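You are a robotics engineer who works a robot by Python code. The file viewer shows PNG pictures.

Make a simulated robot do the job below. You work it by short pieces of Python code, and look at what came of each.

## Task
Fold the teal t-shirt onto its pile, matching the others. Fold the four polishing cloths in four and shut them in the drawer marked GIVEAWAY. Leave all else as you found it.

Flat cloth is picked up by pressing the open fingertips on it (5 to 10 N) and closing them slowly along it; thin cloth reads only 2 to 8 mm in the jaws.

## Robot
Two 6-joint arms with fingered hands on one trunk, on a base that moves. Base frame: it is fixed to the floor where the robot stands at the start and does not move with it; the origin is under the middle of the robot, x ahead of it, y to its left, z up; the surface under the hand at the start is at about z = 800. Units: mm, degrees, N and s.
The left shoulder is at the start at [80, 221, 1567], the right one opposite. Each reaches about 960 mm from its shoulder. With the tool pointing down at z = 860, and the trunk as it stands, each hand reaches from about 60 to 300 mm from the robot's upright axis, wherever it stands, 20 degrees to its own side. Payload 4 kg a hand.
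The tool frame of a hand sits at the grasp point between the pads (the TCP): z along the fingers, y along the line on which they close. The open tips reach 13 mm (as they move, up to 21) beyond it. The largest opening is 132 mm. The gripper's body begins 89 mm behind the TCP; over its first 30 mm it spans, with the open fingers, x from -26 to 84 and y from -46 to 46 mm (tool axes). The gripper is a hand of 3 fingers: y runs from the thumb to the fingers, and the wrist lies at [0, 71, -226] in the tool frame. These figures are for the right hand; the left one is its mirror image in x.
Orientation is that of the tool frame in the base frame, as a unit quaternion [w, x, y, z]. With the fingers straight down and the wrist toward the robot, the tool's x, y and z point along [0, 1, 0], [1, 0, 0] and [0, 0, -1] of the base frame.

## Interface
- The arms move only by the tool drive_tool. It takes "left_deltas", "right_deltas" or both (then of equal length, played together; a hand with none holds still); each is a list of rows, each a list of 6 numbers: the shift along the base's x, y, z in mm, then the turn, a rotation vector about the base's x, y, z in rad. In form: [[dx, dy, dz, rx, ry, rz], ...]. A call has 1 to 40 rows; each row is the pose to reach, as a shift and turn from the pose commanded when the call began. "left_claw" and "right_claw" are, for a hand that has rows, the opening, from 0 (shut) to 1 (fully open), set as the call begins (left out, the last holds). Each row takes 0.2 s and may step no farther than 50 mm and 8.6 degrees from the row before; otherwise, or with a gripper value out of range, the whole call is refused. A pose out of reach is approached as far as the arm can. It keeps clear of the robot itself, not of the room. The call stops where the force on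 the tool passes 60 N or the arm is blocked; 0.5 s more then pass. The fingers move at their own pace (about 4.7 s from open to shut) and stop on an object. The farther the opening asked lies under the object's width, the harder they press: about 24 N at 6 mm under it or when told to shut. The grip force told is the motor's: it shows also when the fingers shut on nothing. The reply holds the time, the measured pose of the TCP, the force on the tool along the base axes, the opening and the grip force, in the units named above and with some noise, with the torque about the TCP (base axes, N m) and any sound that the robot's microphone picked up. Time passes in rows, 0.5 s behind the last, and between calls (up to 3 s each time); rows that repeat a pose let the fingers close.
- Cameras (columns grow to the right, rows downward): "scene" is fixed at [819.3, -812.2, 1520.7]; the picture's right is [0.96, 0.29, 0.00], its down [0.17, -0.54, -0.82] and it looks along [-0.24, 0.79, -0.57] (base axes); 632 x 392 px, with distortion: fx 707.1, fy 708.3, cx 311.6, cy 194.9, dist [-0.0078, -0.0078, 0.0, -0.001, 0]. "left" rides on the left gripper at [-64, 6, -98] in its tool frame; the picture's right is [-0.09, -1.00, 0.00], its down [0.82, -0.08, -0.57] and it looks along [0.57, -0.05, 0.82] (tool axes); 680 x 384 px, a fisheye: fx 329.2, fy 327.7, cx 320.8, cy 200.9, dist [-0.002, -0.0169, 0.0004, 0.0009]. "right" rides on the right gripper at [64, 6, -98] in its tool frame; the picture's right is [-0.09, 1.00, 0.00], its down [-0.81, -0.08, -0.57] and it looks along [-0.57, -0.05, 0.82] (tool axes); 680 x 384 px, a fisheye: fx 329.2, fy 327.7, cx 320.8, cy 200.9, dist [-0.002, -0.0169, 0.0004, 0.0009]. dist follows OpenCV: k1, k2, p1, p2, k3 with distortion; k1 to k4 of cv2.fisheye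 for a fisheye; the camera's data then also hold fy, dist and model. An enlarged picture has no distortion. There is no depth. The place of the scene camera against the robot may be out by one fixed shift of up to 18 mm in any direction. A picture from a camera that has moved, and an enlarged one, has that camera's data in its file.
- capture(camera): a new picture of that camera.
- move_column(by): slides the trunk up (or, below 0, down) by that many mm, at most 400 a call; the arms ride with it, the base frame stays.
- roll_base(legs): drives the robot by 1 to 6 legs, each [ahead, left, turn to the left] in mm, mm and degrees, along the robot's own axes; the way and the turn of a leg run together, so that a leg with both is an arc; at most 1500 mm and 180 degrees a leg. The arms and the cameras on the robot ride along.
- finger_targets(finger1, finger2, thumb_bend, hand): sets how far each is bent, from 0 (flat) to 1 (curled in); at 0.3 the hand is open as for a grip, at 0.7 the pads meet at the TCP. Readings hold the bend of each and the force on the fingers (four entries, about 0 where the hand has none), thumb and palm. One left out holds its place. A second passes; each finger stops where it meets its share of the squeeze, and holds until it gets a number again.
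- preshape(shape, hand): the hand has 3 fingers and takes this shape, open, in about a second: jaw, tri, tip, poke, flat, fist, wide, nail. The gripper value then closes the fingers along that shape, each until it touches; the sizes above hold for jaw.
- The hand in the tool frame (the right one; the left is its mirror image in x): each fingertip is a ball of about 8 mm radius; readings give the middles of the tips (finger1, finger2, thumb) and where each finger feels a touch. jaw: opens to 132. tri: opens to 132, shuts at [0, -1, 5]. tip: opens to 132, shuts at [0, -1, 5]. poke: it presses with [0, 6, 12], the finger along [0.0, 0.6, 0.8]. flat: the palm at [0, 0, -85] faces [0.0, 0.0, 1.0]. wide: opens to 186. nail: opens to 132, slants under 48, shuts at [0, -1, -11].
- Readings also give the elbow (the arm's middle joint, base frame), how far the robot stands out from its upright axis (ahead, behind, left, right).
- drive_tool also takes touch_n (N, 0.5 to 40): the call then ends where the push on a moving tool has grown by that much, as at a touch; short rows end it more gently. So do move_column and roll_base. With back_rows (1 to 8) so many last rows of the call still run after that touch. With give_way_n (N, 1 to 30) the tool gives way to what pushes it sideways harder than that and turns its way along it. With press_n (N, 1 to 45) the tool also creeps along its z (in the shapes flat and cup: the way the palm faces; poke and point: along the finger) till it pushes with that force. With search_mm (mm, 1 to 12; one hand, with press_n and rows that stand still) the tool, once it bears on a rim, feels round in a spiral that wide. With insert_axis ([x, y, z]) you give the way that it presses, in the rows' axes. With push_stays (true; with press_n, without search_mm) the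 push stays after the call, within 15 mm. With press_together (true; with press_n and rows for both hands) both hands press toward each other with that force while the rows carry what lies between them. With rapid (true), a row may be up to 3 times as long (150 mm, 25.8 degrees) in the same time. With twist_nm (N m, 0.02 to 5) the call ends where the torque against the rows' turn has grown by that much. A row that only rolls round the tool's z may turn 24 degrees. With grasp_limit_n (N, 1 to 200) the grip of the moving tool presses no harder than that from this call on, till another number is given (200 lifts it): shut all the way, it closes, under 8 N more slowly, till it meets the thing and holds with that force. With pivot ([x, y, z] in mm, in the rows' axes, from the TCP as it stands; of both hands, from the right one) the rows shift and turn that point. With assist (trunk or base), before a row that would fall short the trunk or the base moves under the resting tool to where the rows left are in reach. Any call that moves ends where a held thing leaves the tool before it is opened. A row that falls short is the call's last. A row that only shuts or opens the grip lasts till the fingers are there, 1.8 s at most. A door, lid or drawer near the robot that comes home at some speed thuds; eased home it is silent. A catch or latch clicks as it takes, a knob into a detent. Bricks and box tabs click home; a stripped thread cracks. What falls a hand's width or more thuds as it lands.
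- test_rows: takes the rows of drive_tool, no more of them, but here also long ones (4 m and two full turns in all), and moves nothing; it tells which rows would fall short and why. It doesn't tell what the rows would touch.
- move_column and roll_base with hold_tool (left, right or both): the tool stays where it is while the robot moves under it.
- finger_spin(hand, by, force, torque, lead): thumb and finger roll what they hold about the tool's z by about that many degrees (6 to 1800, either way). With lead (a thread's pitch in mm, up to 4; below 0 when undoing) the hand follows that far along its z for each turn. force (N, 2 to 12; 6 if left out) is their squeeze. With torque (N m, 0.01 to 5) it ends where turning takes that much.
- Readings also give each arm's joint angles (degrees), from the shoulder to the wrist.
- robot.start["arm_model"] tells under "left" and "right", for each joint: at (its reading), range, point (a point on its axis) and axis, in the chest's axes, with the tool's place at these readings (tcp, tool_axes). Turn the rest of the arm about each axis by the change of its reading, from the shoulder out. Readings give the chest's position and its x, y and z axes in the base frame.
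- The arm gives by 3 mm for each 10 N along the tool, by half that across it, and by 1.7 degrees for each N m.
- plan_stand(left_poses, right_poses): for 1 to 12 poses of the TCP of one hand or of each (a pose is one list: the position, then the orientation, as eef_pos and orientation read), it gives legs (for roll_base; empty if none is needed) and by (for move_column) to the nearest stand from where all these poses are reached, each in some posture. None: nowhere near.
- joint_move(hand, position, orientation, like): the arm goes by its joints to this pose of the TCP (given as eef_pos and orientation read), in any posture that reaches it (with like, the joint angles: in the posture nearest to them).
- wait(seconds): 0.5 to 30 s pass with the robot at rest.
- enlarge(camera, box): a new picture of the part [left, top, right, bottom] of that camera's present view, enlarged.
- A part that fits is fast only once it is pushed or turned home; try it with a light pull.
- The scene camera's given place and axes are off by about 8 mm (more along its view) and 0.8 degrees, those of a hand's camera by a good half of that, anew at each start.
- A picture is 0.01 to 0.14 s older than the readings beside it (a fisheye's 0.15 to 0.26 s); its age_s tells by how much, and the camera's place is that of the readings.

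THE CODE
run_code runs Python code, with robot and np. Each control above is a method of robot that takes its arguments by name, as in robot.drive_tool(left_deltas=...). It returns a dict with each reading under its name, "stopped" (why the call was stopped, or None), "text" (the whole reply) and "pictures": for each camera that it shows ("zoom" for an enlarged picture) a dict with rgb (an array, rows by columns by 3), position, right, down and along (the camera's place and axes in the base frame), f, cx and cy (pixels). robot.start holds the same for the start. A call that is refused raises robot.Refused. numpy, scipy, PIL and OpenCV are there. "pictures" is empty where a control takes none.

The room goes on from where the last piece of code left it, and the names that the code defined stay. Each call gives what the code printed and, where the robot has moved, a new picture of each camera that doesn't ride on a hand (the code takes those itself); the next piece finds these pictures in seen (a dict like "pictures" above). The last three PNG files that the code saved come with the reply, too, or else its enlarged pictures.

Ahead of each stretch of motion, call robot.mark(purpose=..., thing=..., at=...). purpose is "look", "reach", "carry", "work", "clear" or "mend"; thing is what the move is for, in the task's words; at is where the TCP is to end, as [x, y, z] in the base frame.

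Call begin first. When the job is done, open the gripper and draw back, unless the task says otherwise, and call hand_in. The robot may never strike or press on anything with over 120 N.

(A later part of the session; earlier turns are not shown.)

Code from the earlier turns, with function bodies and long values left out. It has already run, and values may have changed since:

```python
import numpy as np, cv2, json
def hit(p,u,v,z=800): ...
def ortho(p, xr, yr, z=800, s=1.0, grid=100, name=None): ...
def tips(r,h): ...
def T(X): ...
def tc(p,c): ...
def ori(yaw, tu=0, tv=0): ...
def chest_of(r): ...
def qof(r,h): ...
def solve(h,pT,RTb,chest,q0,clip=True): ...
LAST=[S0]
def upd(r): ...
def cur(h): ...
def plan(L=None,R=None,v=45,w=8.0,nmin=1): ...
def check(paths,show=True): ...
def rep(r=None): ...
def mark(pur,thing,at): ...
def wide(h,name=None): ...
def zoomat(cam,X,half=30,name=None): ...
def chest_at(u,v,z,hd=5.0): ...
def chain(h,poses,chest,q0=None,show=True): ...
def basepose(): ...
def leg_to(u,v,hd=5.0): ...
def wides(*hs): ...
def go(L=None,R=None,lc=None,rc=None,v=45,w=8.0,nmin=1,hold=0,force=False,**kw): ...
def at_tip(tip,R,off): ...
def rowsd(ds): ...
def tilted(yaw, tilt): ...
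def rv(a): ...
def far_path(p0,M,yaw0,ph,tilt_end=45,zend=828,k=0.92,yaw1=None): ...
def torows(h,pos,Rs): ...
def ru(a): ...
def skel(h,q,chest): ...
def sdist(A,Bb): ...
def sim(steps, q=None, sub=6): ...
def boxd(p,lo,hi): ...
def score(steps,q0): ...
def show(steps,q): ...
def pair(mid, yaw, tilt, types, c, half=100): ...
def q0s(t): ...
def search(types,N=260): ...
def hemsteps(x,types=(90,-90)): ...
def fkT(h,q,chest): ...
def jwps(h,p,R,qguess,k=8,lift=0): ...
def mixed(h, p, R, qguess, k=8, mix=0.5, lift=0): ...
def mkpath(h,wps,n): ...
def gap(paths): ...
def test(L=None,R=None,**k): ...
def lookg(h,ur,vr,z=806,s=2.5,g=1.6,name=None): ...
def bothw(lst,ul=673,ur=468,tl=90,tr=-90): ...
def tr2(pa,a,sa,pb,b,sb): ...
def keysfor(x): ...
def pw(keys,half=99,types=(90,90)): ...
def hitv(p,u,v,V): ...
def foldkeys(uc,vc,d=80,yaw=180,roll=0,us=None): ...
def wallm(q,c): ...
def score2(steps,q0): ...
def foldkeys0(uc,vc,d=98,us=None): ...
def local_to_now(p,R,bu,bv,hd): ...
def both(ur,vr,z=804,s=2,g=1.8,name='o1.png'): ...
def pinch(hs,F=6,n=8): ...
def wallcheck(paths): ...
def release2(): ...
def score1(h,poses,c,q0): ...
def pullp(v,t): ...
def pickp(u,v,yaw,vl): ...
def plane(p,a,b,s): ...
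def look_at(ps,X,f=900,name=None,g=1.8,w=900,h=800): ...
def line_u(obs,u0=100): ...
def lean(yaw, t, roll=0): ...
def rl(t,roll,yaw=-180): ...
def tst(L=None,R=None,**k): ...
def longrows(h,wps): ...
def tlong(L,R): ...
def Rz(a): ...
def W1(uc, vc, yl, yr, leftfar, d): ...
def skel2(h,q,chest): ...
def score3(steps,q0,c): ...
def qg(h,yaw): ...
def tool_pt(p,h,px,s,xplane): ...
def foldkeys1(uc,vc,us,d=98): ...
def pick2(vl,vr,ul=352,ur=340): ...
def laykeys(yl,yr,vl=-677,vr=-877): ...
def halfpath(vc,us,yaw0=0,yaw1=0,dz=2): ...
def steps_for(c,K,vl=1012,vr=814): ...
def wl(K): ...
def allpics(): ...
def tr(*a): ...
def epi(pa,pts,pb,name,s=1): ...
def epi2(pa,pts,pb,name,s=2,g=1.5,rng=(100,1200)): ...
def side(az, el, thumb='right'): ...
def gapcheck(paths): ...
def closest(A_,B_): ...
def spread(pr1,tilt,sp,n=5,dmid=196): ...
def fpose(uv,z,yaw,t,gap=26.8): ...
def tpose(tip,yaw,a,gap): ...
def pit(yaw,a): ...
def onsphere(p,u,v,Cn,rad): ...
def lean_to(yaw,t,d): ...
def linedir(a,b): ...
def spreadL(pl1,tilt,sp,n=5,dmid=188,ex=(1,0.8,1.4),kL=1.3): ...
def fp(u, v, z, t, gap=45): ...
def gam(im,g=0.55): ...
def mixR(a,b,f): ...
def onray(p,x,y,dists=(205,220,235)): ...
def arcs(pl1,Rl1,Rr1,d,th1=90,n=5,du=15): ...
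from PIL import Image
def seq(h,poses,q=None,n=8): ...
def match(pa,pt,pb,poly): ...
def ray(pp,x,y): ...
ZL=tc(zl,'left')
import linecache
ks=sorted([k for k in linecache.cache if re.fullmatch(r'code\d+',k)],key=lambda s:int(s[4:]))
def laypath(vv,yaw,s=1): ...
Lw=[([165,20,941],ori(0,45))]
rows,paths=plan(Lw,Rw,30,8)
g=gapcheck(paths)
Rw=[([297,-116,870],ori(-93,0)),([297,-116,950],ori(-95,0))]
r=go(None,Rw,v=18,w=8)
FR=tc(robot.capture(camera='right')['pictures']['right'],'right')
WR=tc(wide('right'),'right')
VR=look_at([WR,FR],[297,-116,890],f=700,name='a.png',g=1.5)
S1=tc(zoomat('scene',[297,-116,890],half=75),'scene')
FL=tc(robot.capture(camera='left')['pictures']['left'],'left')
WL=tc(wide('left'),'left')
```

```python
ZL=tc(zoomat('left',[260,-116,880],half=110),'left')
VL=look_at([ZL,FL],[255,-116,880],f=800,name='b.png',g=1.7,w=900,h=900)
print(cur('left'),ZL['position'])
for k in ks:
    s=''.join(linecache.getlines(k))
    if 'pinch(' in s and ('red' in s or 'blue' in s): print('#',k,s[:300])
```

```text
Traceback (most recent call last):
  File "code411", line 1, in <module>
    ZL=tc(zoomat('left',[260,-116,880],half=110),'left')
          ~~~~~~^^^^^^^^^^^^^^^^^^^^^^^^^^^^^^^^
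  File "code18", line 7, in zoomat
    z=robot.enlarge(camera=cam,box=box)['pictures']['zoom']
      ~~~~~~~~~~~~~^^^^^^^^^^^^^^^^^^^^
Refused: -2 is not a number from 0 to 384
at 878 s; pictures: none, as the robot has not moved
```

```python
FL=tc(robot.capture(camera='left')['pictures']['left'],'left')
Image.fromarray(gam(FL['rgb'],0.6)).resize((1360,768),Image.LANCZOS).save('a.png')
zl=robot.enlarge(camera='left',box=[330,0,560,130])['pictures']['zoom']; Image.fromarray(gam(zl['rgb'],0.5)).resize((1360,768),Image.LANCZOS).save('b.png'); ZL=tc(zl,'left')
zs=robot.enlarge(camera='scene',box=[70,230,170,295])['pictures']['zoom']; Image.fromarray(gam(zs['rgb'],0.5)).resize((1264,778),Image.LANCZOS).save('c.png'); ZS=tc(zs,'scene')
```

```text
at 883 s; pictures: a.png, b.png, c.png
```

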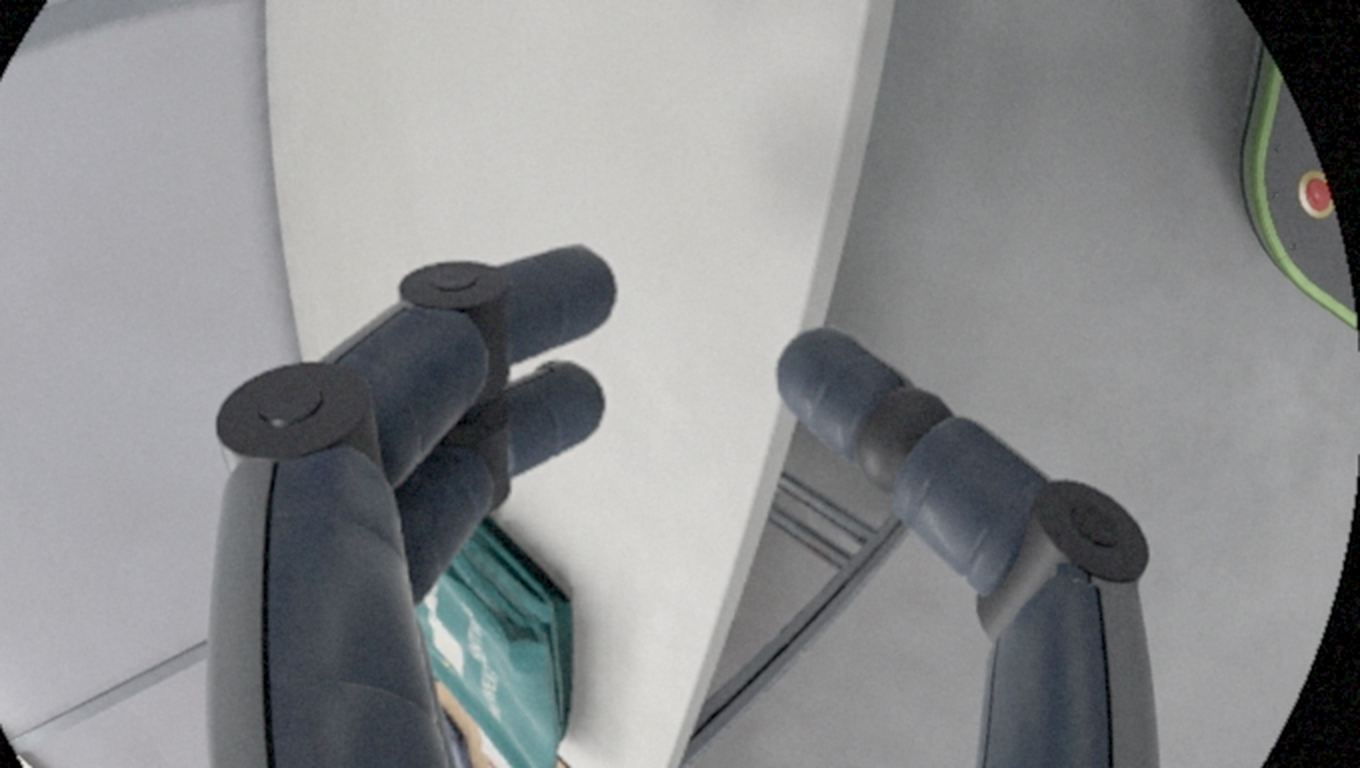

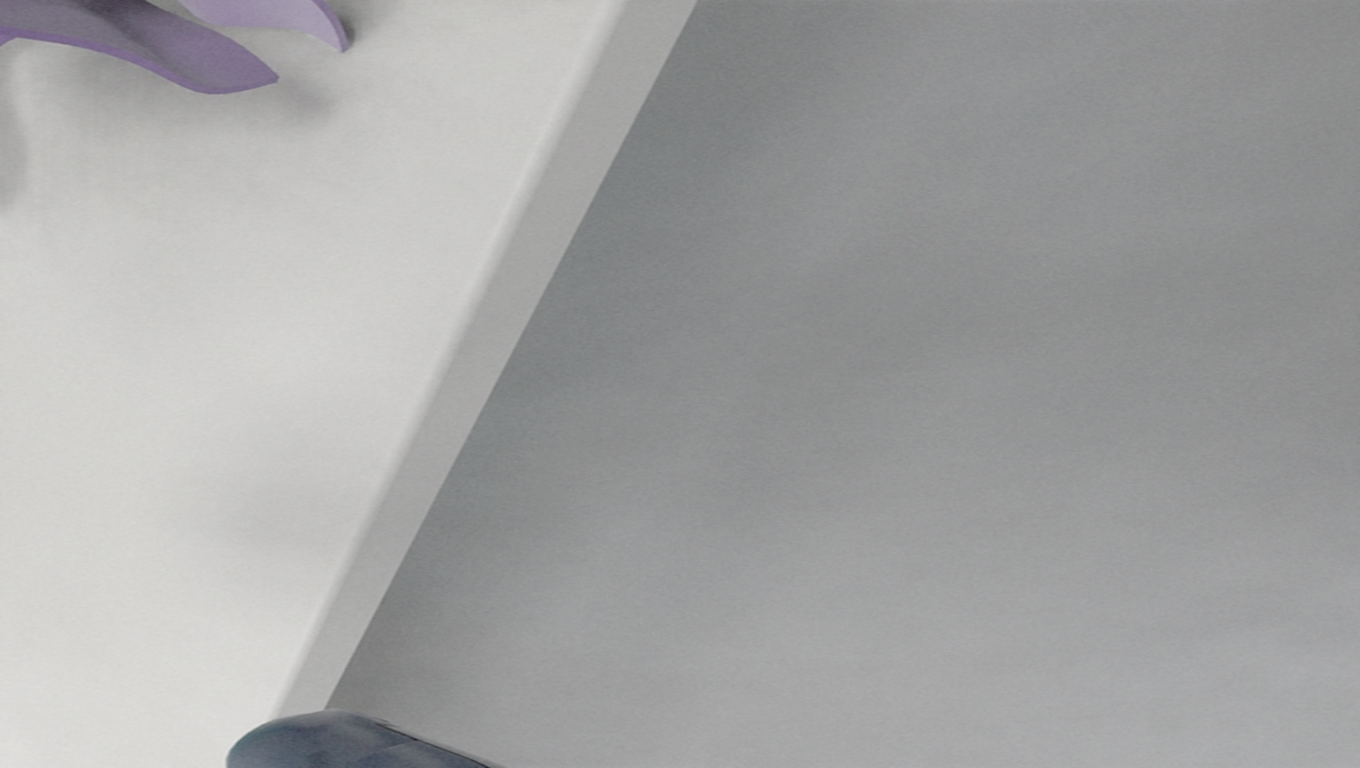

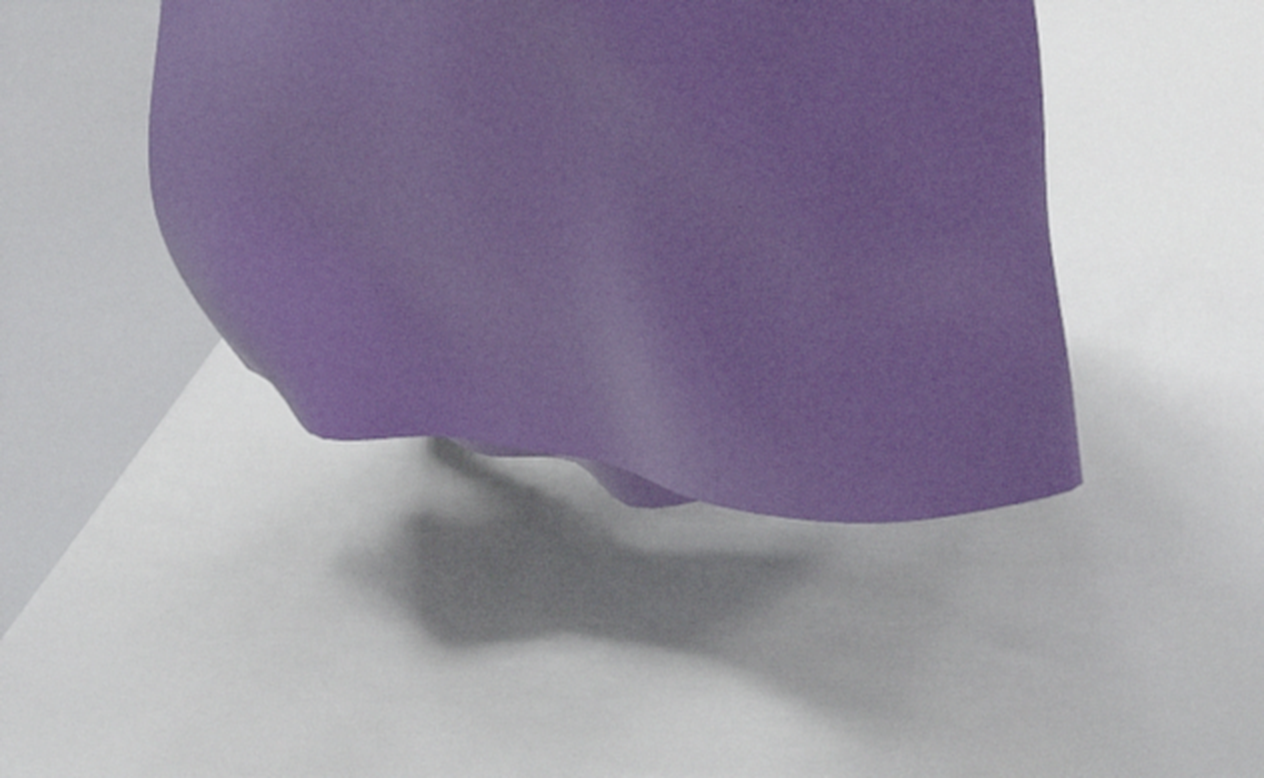

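```python
WL=tc(wide('left'),'left')
VL=look_at([WL],[262,-116,870],f=950,name='b.png',g=1.6,w=800,h=1000)
Image.fromarray(gam(WL['rgb'],0.6)).resize((1360,1360*WL['rgb'].shape[0]//WL['rgb'].shape[1]),Image.LANCZOS).save('a.png')
print(hit(ZL,345/2,50*ZL['rgb'].shape[0]/768,802),hit(ZL,278/2,78*ZL['rgb'].shape[0]/768,812),ZL['rgb'].shape)
```

```text
[253.4 -95.5 802. ] [256.3 -88.6 812. ] (680, 680, 3)
at 884 s; pictures: b.png, a.png
```

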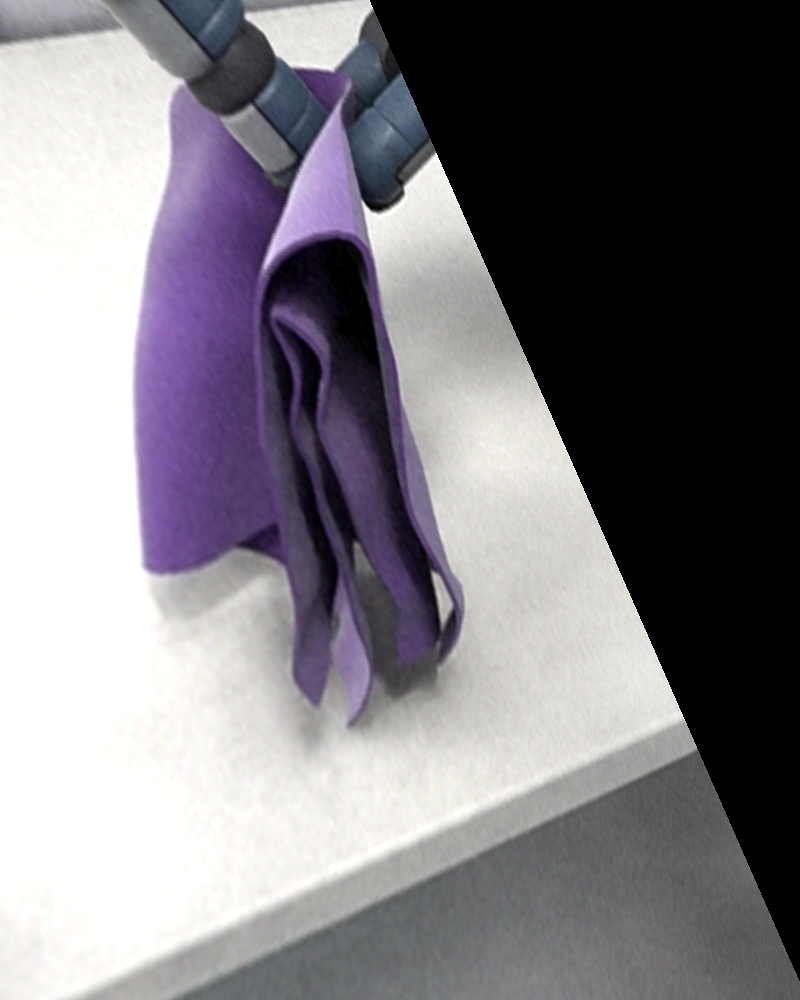

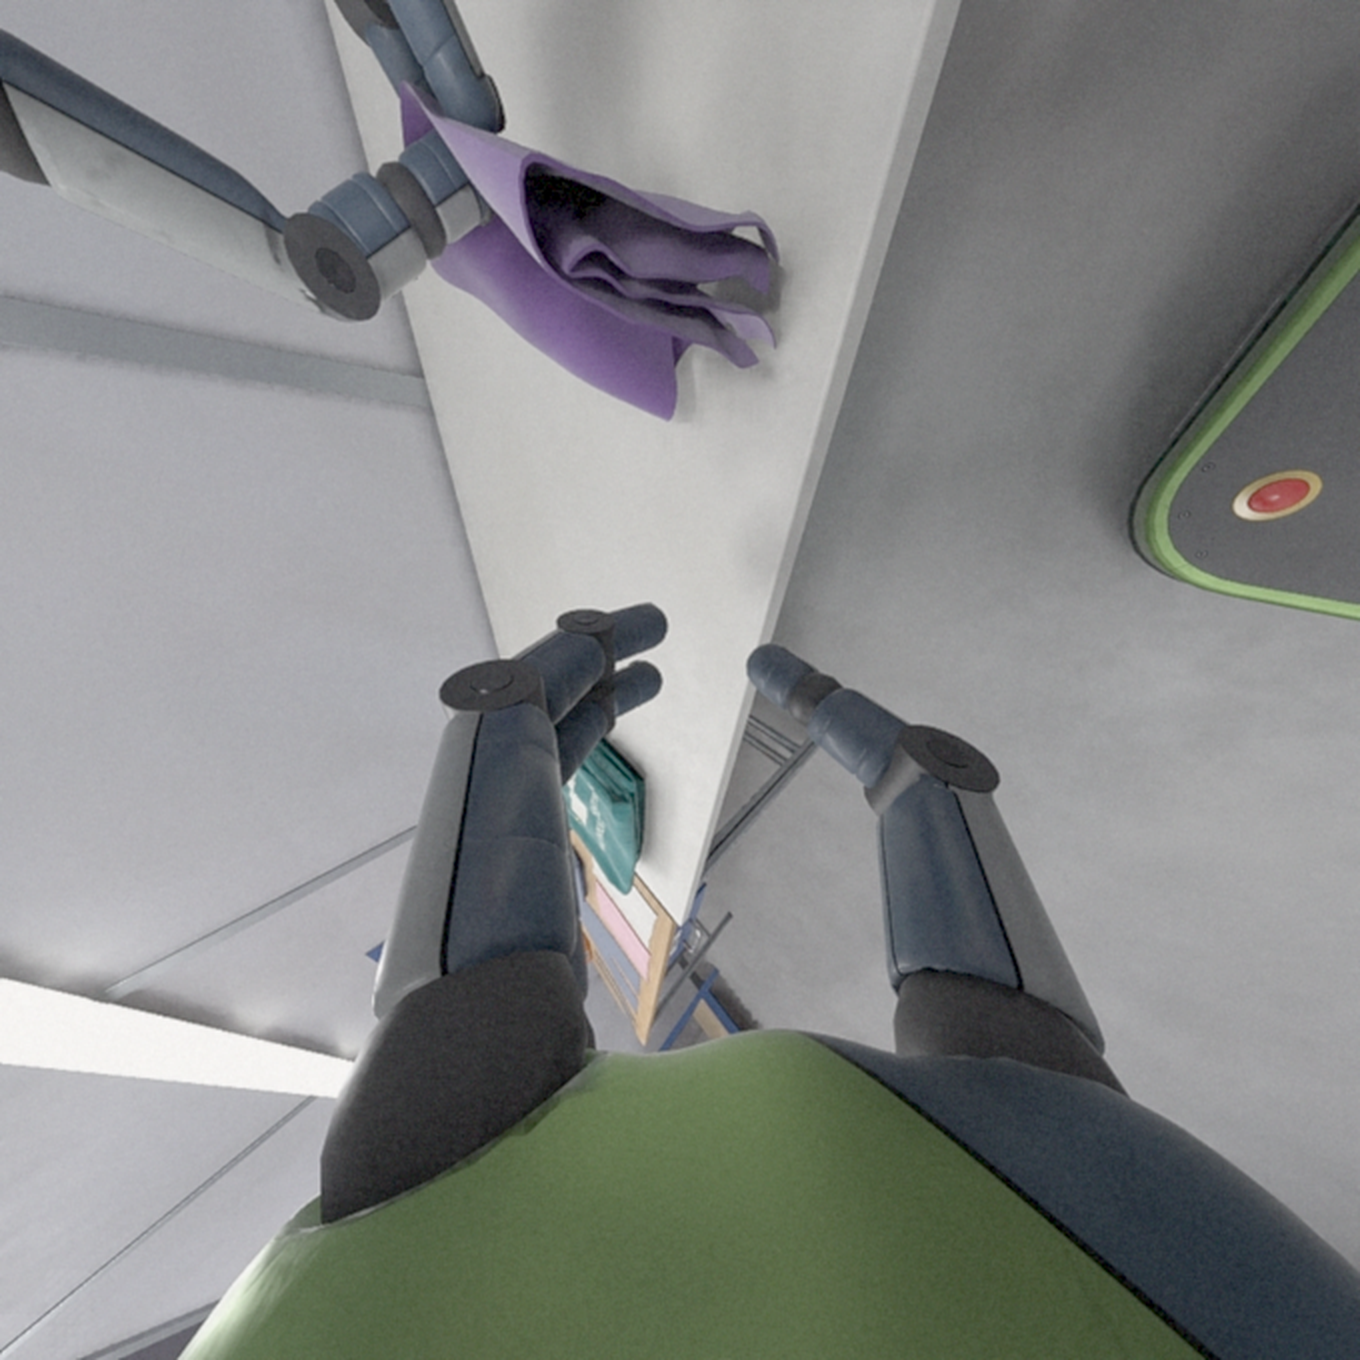

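```python
A=tr((S1,857/2,592/2),(VR,460,675))
Tp=tr((S1,818/2,232/2),(VR,580,622))
for nm,q in [('th outer',(318,708)),('th inner',(350,725)),('fi inner',(400,665)),('fi outer',(440,663)),('th fold',(145,570)),('apex',(320,235)),('in apex',(275,315))]:
    d=ray(VL,*q); o=VL['position']; print(nm,[(o+d*(u-o[0])/d[0]).round() for u in ((235,250,265,280) if 'fold' not in nm else (335,350,365))])
d=ray(S1,525/2,570/2); o=S1['position']; print([(o+d*(v-o[1])/d[1]).round() for v in (-140,-130,-120)])
print(tr((S1,525/2,570/2),(VL,440,663)))
```

```text
[ 358.7 -123.   832.3] [0.1 0.1]
[ 355.2 -106.5  946.3] [0.6 0.6]
th outer [array([235., -82., 842.]), array([250., -87., 821.]), array([265., -92., 800.]), array([280., -97., 779.])]
th inner [array([235., -89., 831.]), array([250., -95., 808.]), array([ 265., -101.,  786.]), array([ 280., -107.,  764.])]
fi inner [array([ 235., -103.,  846.]), array([ 250., -110.,  825.]), array([ 265., -117.,  805.]), array([ 280., -125.,  784.])]
fi outer [array([ 235., -113.,  841.]), array([ 250., -122.,  819.]), array([ 265., -131.,  798.]), array([ 280., -139.,  777.])]
th fold [array([335., -62., 805.]), array([350., -64., 791.]), array([365., -65., 776.])]
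apex [array([235., -89., 955.]), array([250., -95., 947.]), array([ 265., -101.,  939.]), array([ 280., -107.,  932.])]
in apex [array([235., -81., 943.]), array([250., -86., 934.]), array([265., -90., 925.]), array([280., -95., 916.])]
[array([ 266., -140.,  839.]), array([ 259., -130.,  830.]), array([ 253., -120.,  821.])]
[ 251.1 -120.7  820. ] [1.7 1.7]
[ 251.1 -120.7  820. ]
at 884 s; pictures: none, as the robot has not moved
```

```python
Rw=[([292,-175,968],rl(2,0,-110)),([272,-320,970],rl(6,2,-142)),([235,-478,965],rl(10,4,-174))]
rows,paths=plan(None,Rw,35,6); check(paths); print(gapcheck(paths))
mark('carry','purple polishing cloth',[119,-862,702])
r=go(None,Rw,v=35,w=6); print(r['right_fingertips'])
leg=leg_to(-225,-586,5); print(leg)
r=upd(robot.roll_base(legs=[leg])); rep(r); print(basepose(), r['right_fingertips'])
FR=tc(robot.capture(camera='right')['pictures']['right'],'right'); WR=tc(wide('right'),'right')
FL=tc(robot.capture(camera='left')['pictures']['left'],'left'); WL=tc(wide('left'),'left')
Image.fromarray(gam(WR['rgb'],0.6)).resize((1000,1000),Image.LANCZOS).save('a.png')
Image.fromarray(gam(WL['rgb'],0.6)).resize((1000,1000),Image.LANCZOS).save('b.png')
```

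```text
right n 16 max err 0 min margin 17 q min [-27. -14.  80.  21. -75. 122.] max [ 16.  18. 116.  34. -56. 155.] end [ 16. -14. 116.  22. -56. 155.]
122.66048200650488
t 887.6 stopped None base [-214.7, -223.4, 5.5] chest [-209.1, -221.4, 1515.1]
  left [164.9  18.8 941.6] y ['0.71', '-0.00', '0.71'] z ['0.71', '0.00', '-0.71'] F [0.0, -0.2, 1.4] gap 28.9 grip 0.0 q [ -0. -28. 122.  -0. -89.   0.]
  right [ 234.8 -478.3  965.6] y ['-0.98', '-0.08', '-0.18'] z ['0.17', '0.07', '-0.98'] F [-0.5, -0.7, 0.2] gap 0.0 grip 19.8 q [ 16. -15. 116.  22. -56. 156.]
[[12.3, 4.0, 5.4], [-12.2, 6.0, 5.2], [0.2, -7.5, 3.7]]
[6.6860433721086485, -382.1964665658717, -0.5]
t 890.0 stopped None base [-169.7, -598.9, 5.6] chest [-166.0, -605.5, 1515.1]
  left [ 174.  -363.4  942.2] y ['0.71', '-0.00', '0.71'] z ['0.71', '0.01', '-0.71'] F [0.1, -0.8, 2.3] gap 28.9 grip 0.0 q [ -0. -28. 122.   0. -89.  -0.]
  right [ 244.4 -860.8  964.9] y ['-0.98', '-0.09', '-0.17'] z ['0.17', '0.07', '-0.98'] F [-0.6, -1.6, 0.2] gap 0.0 grip 19.5 q [ 16. -15. 117.  21. -56. 156.]
(array([-221.3, -581.8]), 5.6) [[12.3, 4.0, 5.4], [-12.2, 6.0, 5.2], [0.2, -7.5, 3.7]]
at 890 s; pictures: scene, a.png, b.png
```

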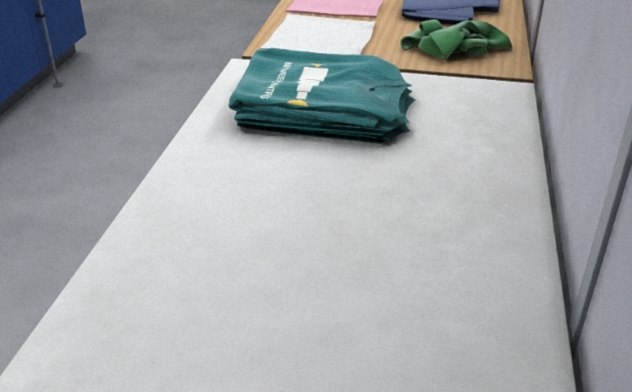

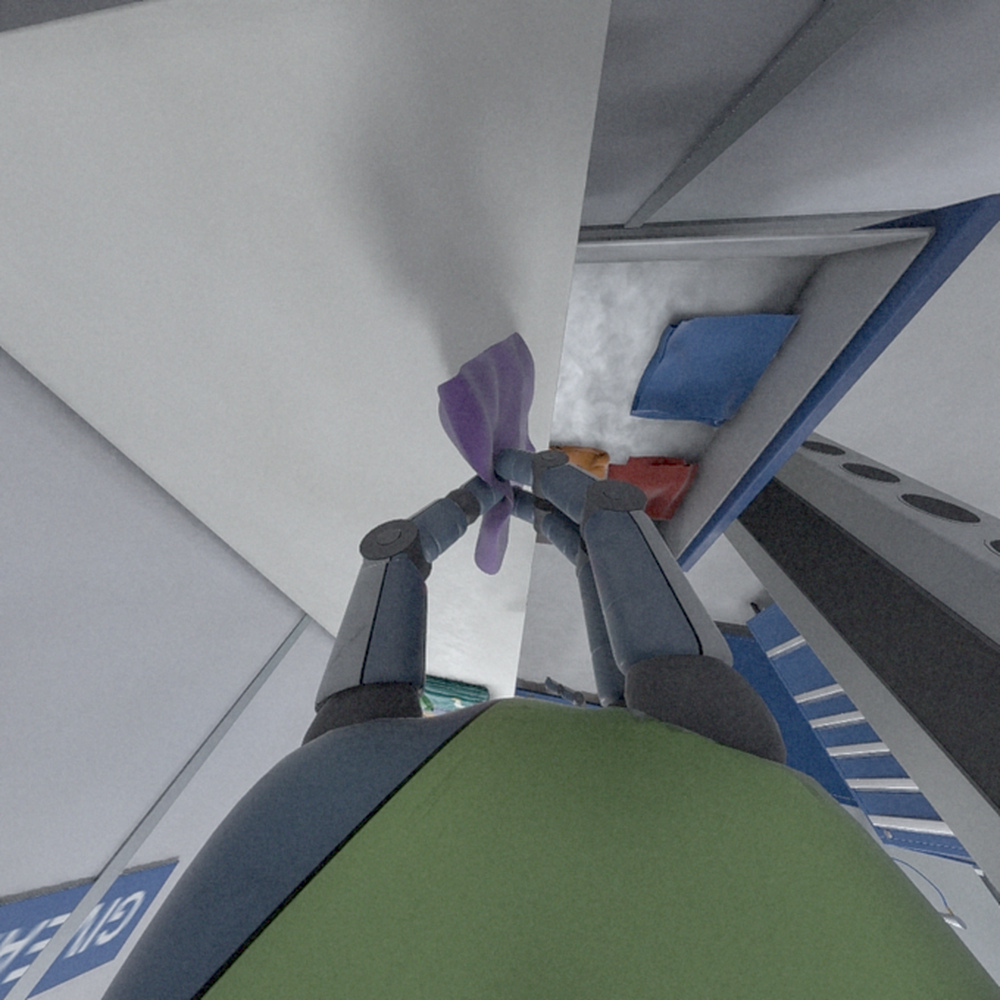

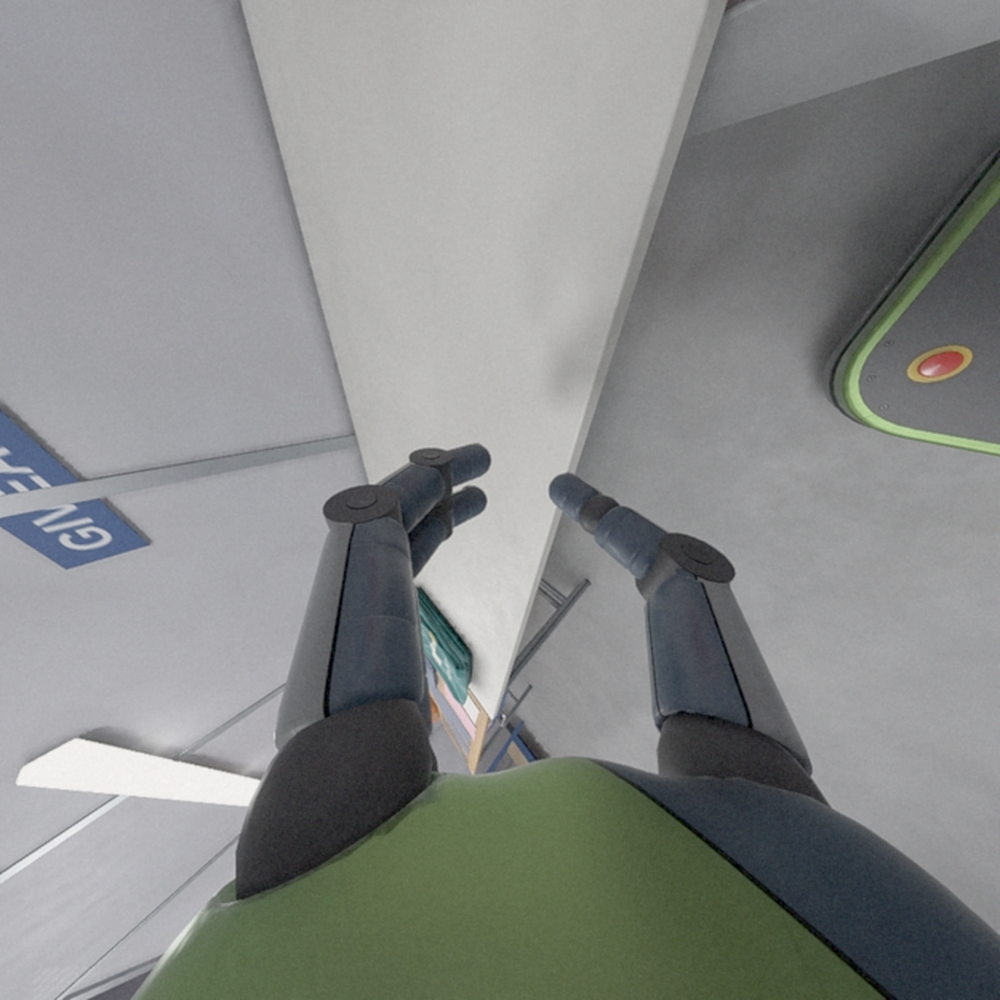

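```python
Image.fromarray(gam(ortho(WR,(-80,260),(-1020,-660),z=674,s=2.2,grid=50),0.6)).save('c.png')
vv=-862
Rp=[([170,vv,952],rl(14,4,-178)),([150,vv,880],rl(20,5)),([170,vv,836],rl(25,5)),([196,vv,823],rl(28,5))]
rows,paths=plan(None,Rp,24,6); check(paths); print(gapcheck(paths),wallcheck(paths))
r=go(None,Rp,v=24,w=6); print(r['right_fingertips'])
FR=tc(robot.capture(camera='right')['pictures']['right'],'right'); WR=tc(wide('right'),'right')
VR=look_at([WR,FR],[205,vv,745],f=700,name='a.png',g=1.7)
```

```text
right n 13 max err 0 min margin 16 q min [ 16. -32.  91.  22. -55.  88.] max [ 27. -16. 122.  87. -23. 156.] end [ 23. -24.  91.  87. -23.  88.]
230.38264776853845 151
right n 13 max err 0 min margin 16 q min [ 16. -32.  91.  22. -55.  88.] max [ 27. -16. 122.  87. -23. 156.] end [ 23. -24.  91.  87. -23.  88.]
right hand would fall short: row 3, 4, 5, 6, 7, 8, 9, 10, 11, 12, 13 (row 3: the arm would meet the robot's body; short by 7.0 mm and 0.0 degrees; the last pose is in reach with the trunk moved by 50.0 mm; with assist the robot looks for a place from which the rows are in reach)
Traceback (most recent call last):
  File "code416", line 5, in <module>
    r=go(None,Rp,v=24,w=6); print(r['right_fingertips'])
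  File "code34", line 7, in go
    check(paths); print('\n'.join(l for l in t.split('\n') if 'fingertips at' not in l)); raise Exception('not in reach; nothing moved')
                                                                                          ^^^^^^^^^^^^^^^^^^^^^^^^^^^^^^^^^^^^^^^^^^^^^^
Exception: not in reach; nothing moved
at 893 s; pictures: scene, c.png
```

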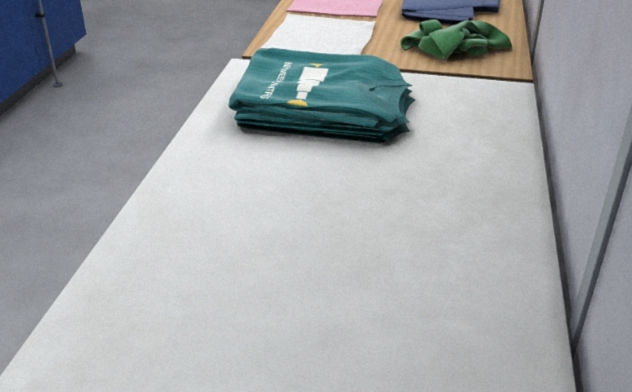

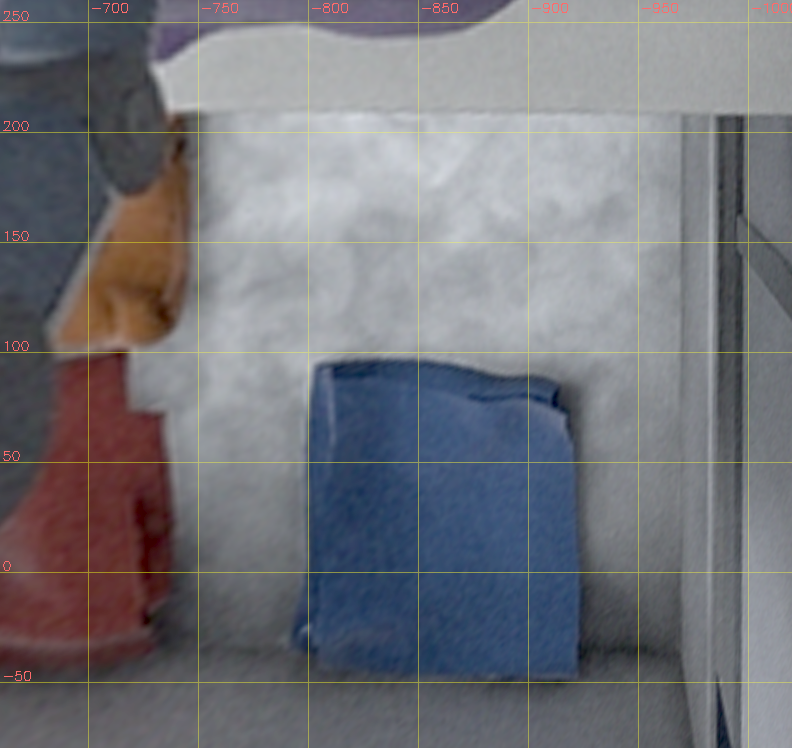

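```python
def tfull(Rp,**k):
    rows,paths=plan(None,Rp,**k); t=robot.test_rows(right_deltas=rows['right'])['text']
    qs=[]; q=qof(LAST[0],'right')
    for p_,R_ in zip(*paths['right']):
        q,e=solve('right',p_,R_,chest_of(LAST[0]),q); qs.append(q)
    qs=np.array(qs)
    return [l for l in t.split('\n') if 'fingertips at' not in l][0][:150], qs[:,0].max().round(), qs[:,4].max().round(), qs[:,5].max().round()
for vv,ro,um in [(-850,5,165),(-850,2,165),(-840,5,165),(-840,2,165),(-830,2,165),(-850,2,180),(-840,0,180),(-825,0,170)]:
    Rp=[([um+20,vv,945],rl(14,ro,-176)),([um,vv,880],rl(20,ro)),([um+10,vv,836],rl(25,ro)),([196,vv,823],rl(28,ro)),([168,vv,788],rl(31,ro)),([130,vv,730],rl(35,ro/2)),([114,vv,703],rl(35,0)),([96,vv,711],rl(15,0)),([58,vv,716],rl(6,0))]
    print(vv,ro,um,tfull(Rp,v=30,w=7))
```

```text
-850 5 165 ("right hand would fall short: row 3, 4, 5, 6, 7, 8, 9, 10, 11, 12, 13, 14, 15, 16, 17, 18, 19, 20, 21, 22 (row 3: the arm would meet the robot's body; ", np.float64(33.0), np.float64(-17.0), np.float64(156.0))
-850 2 165 ("right hand would fall short: row 3, 4, 5, 6, 7, 8, 9, 10, 11, 12, 13, 14, 15, 16, 17, 18, 19, 20, 21, 22 (row 3: the arm would meet the robot's body; ", np.float64(33.0), np.float64(-16.0), np.float64(156.0))
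-840 5 165 ("right hand would fall short: row 3, 4, 5, 6, 7, 8, 9, 10, 11, 12, 13, 14, 15, 16, 17, 18, 19, 20, 21, 22 (row 3: the arm would meet the robot's body; ", np.float64(27.0), np.float64(-13.0), np.float64(156.0))
-840 2 165 ("right hand would fall short: row 5, 6, 7, 8, 9, 10, 11, 12, 13, 14, 15, 16, 17, 18, 19, 20, 21, 22 (row 5: the arm would meet the robot's body; short ", np.float64(27.0), np.float64(-13.0), np.float64(157.0))
-830 2 165 ("right hand would fall short: row 13, 14, 15, 16, 17, 18 (row 13: the arm would meet the robot's body; short by 28.0 mm and 2.0 degrees; another postur", np.float64(20.0), np.float64(-9.0), np.float64(160.0))
-850 2 180 ("right hand would fall short: row 4, 5, 6, 7, 8, 9, 10, 11, 12, 13, 14, 15, 16, 17, 18, 19, 20 (row 4: the arm would meet the robot's body; short by 26", np.float64(34.0), np.float64(-16.0), np.float64(156.0))
-840 0 180 ("right hand would fall short: row 10, 11, 12, 13, 14, 15, 16, 17, 18, 19, 20, 21 (row 10: the arm would meet the robot's body; short by 9.0 mm and 1.0 ", np.float64(27.0), np.float64(-10.0), np.float64(159.0))
-825 0 170 ('every row is in reach', np.float64(16.0), np.float64(-6.0), np.float64(164.0))
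at 897 s; pictures: scene
```

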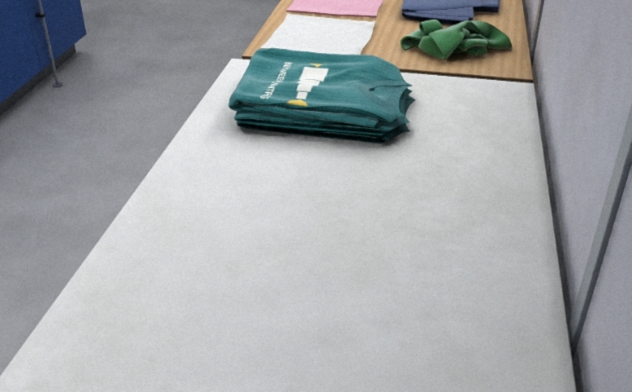

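```python
for vv,ro,yw in [(-828,0,-180),(-828,2,-180),(-830,0,-180),(-834,-2,-180),(-828,0,-176),(-832,0,-184)]:
    Rp=[([190,vv-6,948],rl(14,ro,-177)),([165,vv,880],rl(20,ro,yw)),([176,vv,836],rl(25,ro,yw)),([196,vv,823],rl(28,ro,yw)),([168,vv,788],rl(31,ro,yw)),([130,vv,730],rl(35,0,yw)),([114,vv,703],rl(35,0,yw)),([104,vv,706],rl(33,0,yw)),([96,vv,711],rl(15,0,yw)),([58,vv,716],rl(6,0,yw)),([95,vv,810],rl(16,0,yw))]
    print(vv,ro,yw,tfull(Rp,v=30,w=7))
vv=-828;ro=0;yw=-180
Rp=[([190,vv-6,948],rl(14,ro,-177)),([165,vv,880],rl(20,ro,yw)),([176,vv,836],rl(25,ro,yw)),([196,vv,823],rl(28,ro,yw)),([168,vv,788],rl(31,ro,yw)),([130,vv,730],rl(35,0,yw)),([114,vv,703],rl(35,0,yw)),([104,vv,706],rl(33,0,yw)),([103,vv,707],rl(27,0,yw)),([96,vv,711],rl(15,0,yw)),([78,vv,713],rl(8,0,yw)),([58,vv,716],rl(6,0,yw)),([95,vv,810],rl(16,0,yw))]
chain('right',Rp,chest_of(LAST[0]));
```

```text
-828 0 -180 ("right hand would fall short: row 16, 17, 18, 19, 20, 21, 22, 23, 24, 25, 26 (row 16: the arm would meet the robot's body; short by 3.0 mm and 4.0 degr", np.float64(20.0), np.float64(-7.0), np.float64(163.0))
-828 2 -180 ("right hand would fall short: row 16, 17, 18, 19, 20, 21, 22, 23, 24, 25, 26 (row 16: the arm would meet the robot's body; short by 3.0 mm and 4.0 degr", np.float64(20.0), np.float64(-9.0), np.float64(160.0))
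-830 0 -180 ("right hand would fall short: row 16, 17, 18, 19, 20, 21, 22, 23, 24, 25, 26 (row 16: the arm would meet the robot's body; short by 3.0 mm and 3.0 degr", np.float64(22.0), np.float64(-8.0), np.float64(162.0))
-834 -2 -180 ("right hand would fall short: row 13, 14, 15, 16, 17, 18, 19, 20, 21, 22, 23, 24, 25, 26 (row 13: the arm would meet the robot's body; short by 16.0 mm", np.float64(25.0), np.float64(-6.0), np.float64(163.0))
-828 0 -176 ("right hand would fall short: row 13, 14, 15, 16, 17, 18, 19, 20, 21, 22, 23, 24, 25, 26 (row 13: the arm would meet the robot's body; short by 20.0 mm", np.float64(24.0), np.float64(-11.0), np.float64(162.0))
-832 0 -184 ("right hand would fall short: row 9, 16, 17, 18, 19, 20, 21, 22, 23, 24, 25, 26 (row 9: the arm can't take that pose from this posture; short by 7.0 mm", np.float64(19.0), np.float64(-4.0), np.float64(169.0))
   right [ 190 -834  948] [  9. -27. 121.  13. -42. 163.] e 0 m 9 elbow [-273. -788. 1162.] wrist [  67. -838. 1150.]
   right [ 165 -828  880] [  8. -32. 110.  19. -19. 158.] e 0 m 14 elbow [-303. -787. 1175.] wrist [  21. -828. 1068.]
   right [ 176 -828  836] [  8. -29.  98.  57.  -8. 120.] e 0 m 37 elbow [-287. -788. 1167.] wrist [  17. -828. 1011.]
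   right [ 196 -828  823] [  8. -26.  92. 100.  -7.  77.] e 0 m 40 elbow [-269. -791. 1160.] wrist [  28. -828.  989.]
   right [ 168 -828  788] [ 10. -27.  84. 147. -16.  29.] e 0 m 17 elbow [-273. -786. 1162.] wrist [  -9. -828.  945.]
   right [ 130 -828  730] [ 15. -23.  65. 155. -35.  17.] e 0 m 9 elbow [-250. -779. 1155.] wrist [ -57. -828.  874.]
   right [ 114 -828  703] [ 19. -20.  55. 154. -42.  15.] e 0 m 10 elbow [-230. -778. 1149.] wrist [ -73. -828.  847.]
   right [ 104 -828  706] [ 20. -22.  59. 150. -39.  18.] e 0 m 14 elbow [-243. -771. 1153.] wrist [ -78. -828.  857.]
   right [ 103 -828  707] [ 16. -24.  66. 148. -28.  22.] e 0 m 16 elbow [-255. -776. 1156.] wrist [ -62. -828.  876.]
   right [  96 -828  711] [ 12. -25.  75. 116. -10.  57.] e 0 m 41 elbow [-265. -783. 1159.] wrist [ -31. -828.  910.]
   right [  78 -828  713] [ 11. -26.  80.  53. -10. 120.] e 0 m 40 elbow [-271. -783. 1161.] wrist [ -24. -828.  926.]
   right [  58 -828  716] [ 12. -29.  82.  45. -12. 127.] e 0 m 37 elbow [-284. -778. 1167.] wrist [ -36. -828.  933.]
   right [  95 -828  810] [ 12. -35. 100.  45. -13. 130.] e 0 m 31 elbow [-323. -771. 1186.] wrist [ -35. -828. 1007.]
at 901 s; pictures: scene
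```

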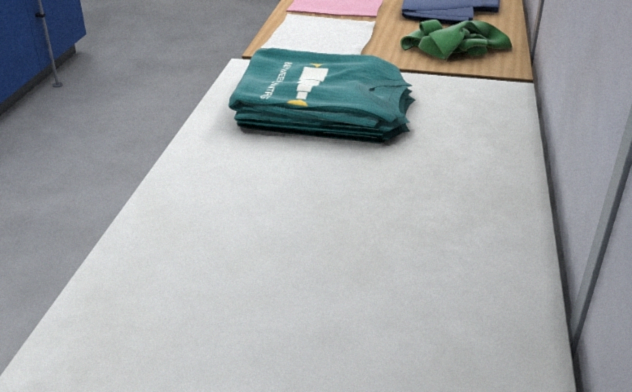

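```python
def lay(vv,ro,yw=-180): return [([165,vv,945],rl(14,ro,-177)),([155,vv,880],rl(20,ro,yw)),([174,vv,836],rl(25,ro,yw)),([196,vv,823],rl(28,ro,yw)),([168,vv,788],rl(31,ro,yw)),([130,vv,730],rl(35,ro/2,yw)),([114,vv,703],rl(35,0,yw)),([104,vv,706],rl(33,0,yw)),([96,vv,711],rl(15,0,yw)),([58,vv,716],rl(6,0,yw)),([95,vv,810],rl(16,0,yw))]
for bu in (-260,-300,-340):
  for bv in (-580,-600,-615):
    c=chest_at(bu+3,bv,1515); P=lay(-860,4); out=seq('right',[P[0]]+P,n=4); 
    print(bu,bv,'q1max',out[:,0].max().round(),'q3min',out[:,2].min().round(),'q4',out[:,3].min().round(),out[:,3].max().round(),'q5max',out[:,4].max().round(),'q6max',out[:,5].max().round(),'err',out[:,6].max().round(),'m',out[:,7].min().round())
c=chest_of(LAST[0]); print(LAST[0]['stands out'])
```

```text
-260 -580 q1max 30.0 q3min 51.0 q4 27.0 138.0 q5max -17.0 q6max 150.0 err 0.0 m 22.0
-260 -600 q1max 21.0 q3min 52.0 q4 23.0 150.0 q5max -12.0 q6max 156.0 err 0.0 m 14.0
-260 -615 q1max 13.0 q3min 52.0 q4 19.0 160.0 q5max -7.0 q6max 160.0 err 0.0 m 4.0
-300 -580 q1max 23.0 q3min 47.0 q4 24.0 146.0 q5max -14.0 q6max 154.0 err 0.0 m 18.0
-300 -600 q1max 15.0 q3min 48.0 q4 20.0 157.0 q5max -10.0 q6max 159.0 err 0.0 m 7.0
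-300 -615 q1max 10.0 q3min 49.0 q4 17.0 165.0 q5max -6.0 q6max 163.0 err 1.0 m -1.0
-340 -580 q1max 18.0 q3min 42.0 q4 22.0 153.0 q5max -12.0 q6max 157.0 err 0.0 m 11.0
-340 -600 q1max 12.0 q3min 43.0 q4 18.0 161.0 q5max -8.0 q6max 162.0 err 0.0 m 3.0
-340 -615 q1max 8.0 q3min 43.0 q4 15.0 165.0 q5max -5.0 q6max 165.0 err 11.0 m -1.0
[510.0, 290.0, 290.0, 380.0]
at 901 s; pictures: none, as the robot has not moved
```

```python
b,_=basepose()
for bu,bv,vv in [(-300,-600,-860),(-300,-590,-855),(-320,-590,-855),(-320,-582,-850),(-300,-582,-845)]:
    sh=np.array([b[0]-bu,b[1]-bv,0]); P=[(np.array(p_)+sh,R_) for p_,R_ in lay(vv,4)]
    print(bu,bv,vv,tfull(P,v=30,w=7))
```

```text
-300 -600 -860 ('every row is in reach', np.float64(14.0), np.float64(-9.0), np.float64(160.0))
-300 -590 -855 ('every row is in reach', np.float64(16.0), np.float64(-10.0), np.float64(159.0))
-320 -590 -855 ('every row is in reach', np.float64(14.0), np.float64(-9.0), np.float64(160.0))
-320 -582 -850 ('every row is in reach', np.float64(15.0), np.float64(-10.0), np.float64(160.0))
-300 -582 -845 ('every row is in reach', np.float64(16.0), np.float64(-10.0), np.float64(159.0))
at 905 s; pictures: scene
```

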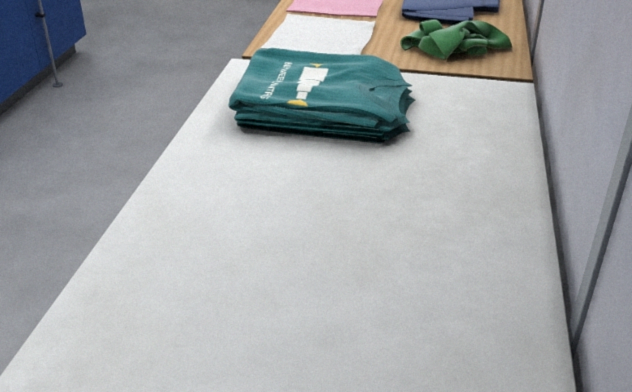

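```python
mark('carry','purple polishing cloth',[114,-855,703])
r=upd(robot.roll_base(legs=[leg_to(-306,-592,5.3)])); rep(r); print(basepose())
b,_=basepose(); vv=float(np.round(b[1]-263)); print(vv)
Rp=[([154,vv-3,890],rl(19,4,-179)),([172,vv,838],rl(25,4)),([196,vv,823],rl(28,4))]
print(tfull(Rp+lay(vv,4)[4:],v=30,w=7))
r=go(None,Rp,v=22,w=5); print(r['right_fingertips'])
FR=tc(robot.capture(camera='right')['pictures']['right'],'right'); WR=tc(wide('right'),'right')
VR=look_at([WR,FR],[205,vv,745],f=700,name='a.png',g=1.7)
```

```text
t 907.0 stopped None base [-250.8, -615.5, 5.1] chest [-249.8, -616.5, 1515.1]
  left [  89.7 -372.5  940.9] y ['0.71', '-0.00', '0.71'] z ['0.71', '-0.00', '-0.71'] F [0.1, 0.0, 2.2] gap 28.9 grip 0.0 q [ -0. -28. 122.  -0. -89.   0.]
  right [ 157.8 -870.3  965.1] y ['-0.98', '-0.08', '-0.17'] z ['0.17', '0.06', '-0.98'] F [-0.5, -0.6, 0.3] gap 0.0 grip 19.8 q [ 16. -15. 116.  22. -56. 156.]
(array([-303.5, -591.3]), 5.1)
-854.0
('every row is in reach', np.float64(16.0), np.float64(-10.0), np.float64(155.0))
t 909.8 stopped None base [-250.8, -615.5, 5.1] chest [-252.3, -616.8, 1515.1]
  left [  88.2 -372.7  941.4] y ['0.71', '-0.00', '0.71'] z ['0.71', '-0.00', '-0.71'] F [-0.4, -0.1, 2.1] gap 28.9 grip 0.0 q [ -0. -28. 122.  -0. -89.   0.]
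  right [ 194.4 -854.3  823.5] y ['-0.88', '0.03', '-0.47'] z ['0.47', '0.06', '-0.88'] F [-0.9, -0.6, -0.1] gap 0.0 grip 19.8 q [ 12. -14.  84.  78. -13. 101.]
[[12.3, 4.0, 5.4], [-12.2, 6.0, 5.2], [0.6, -7.2, 3.4]]
at 910 s; pictures: scene, a.png
```

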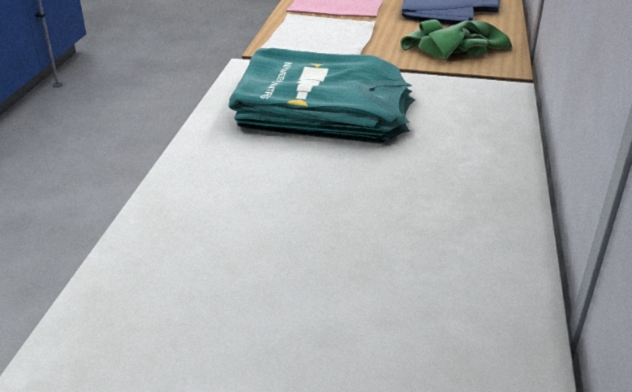

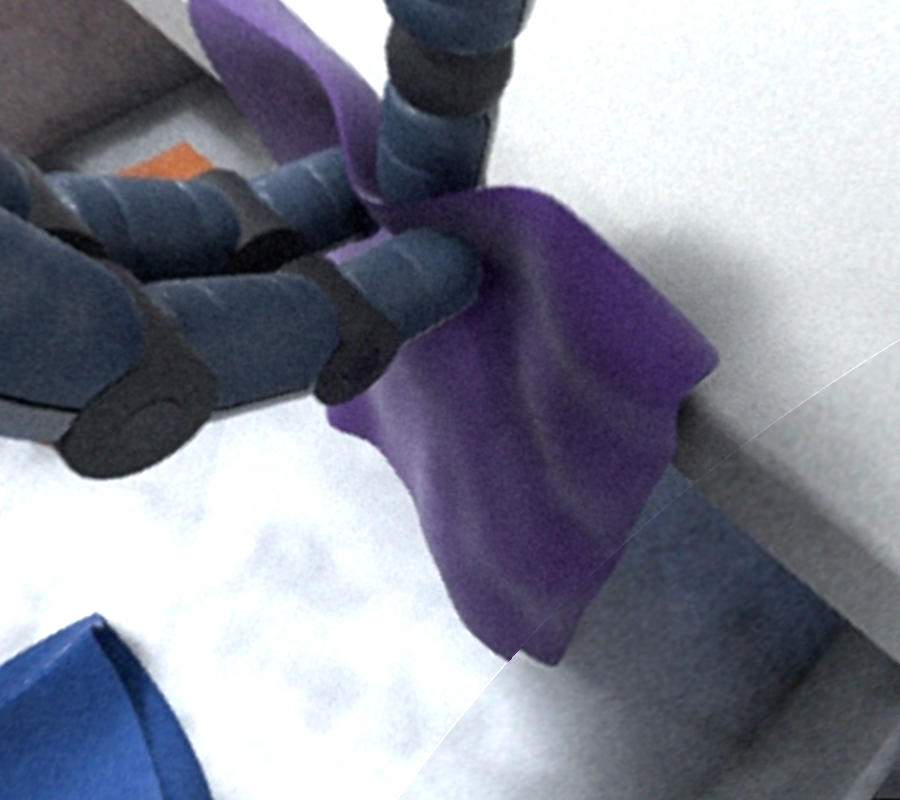

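```python
print(hit(VR,555,662,708).round(), hit(VR,330,415,690).round())
Rq_=[([185,vv,812],rl(29,4)),([167,vv,794],rl(30,4)),([149,vv,769],rl(32,3)),([133,vv,739],rl(34,2)),([121,vv,713],rl(35,1)),([113,vv,703],rl(35,0))]
r=go(None,Rq_,v=14,w=6,touch_n=6); print(r['right_fingertips'])
FR=tc(robot.capture(camera='right')['pictures']['right'],'right'); WR=tc(wide('right'),'right')
VR=look_at([WR,FR],[160,vv,680],f=500,name='a.png',g=1.9)
Image.fromarray(gam(ortho(WR,(40,300),(-980,-720),z=678,s=3,grid=50),0.55)).save('c.png')
```

```text
[ 185. -917.  708.] [ 191. -806.  690.]
t 918.4 stopped None base [-250.8, -615.5, 5.1] chest [-252.6, -616.8, 1515.1]
  left [  88.  -372.7  941.5] y ['0.71', '-0.00', '0.71'] z ['0.71', '-0.00', '-0.71'] F [-0.6, -0.2, 2.5] gap 28.9 grip 0.1 q [ -0. -28. 122.  -0. -89.   0.]
  right [ 112.6 -853.8  704. ] y ['-0.82', '0.01', '-0.58'] z ['0.58', '0.01', '-0.82'] F [-0.7, -0.8, 0.5] gap 0.0 grip 20.2 q [ 16. -10.  48. 155. -39.  16.]
[[12.3, 4.0, 5.4], [-11.7, 4.8, 5.3], [0.6, -7.2, 3.4]]
at 918 s; pictures: scene, a.png, c.png
```

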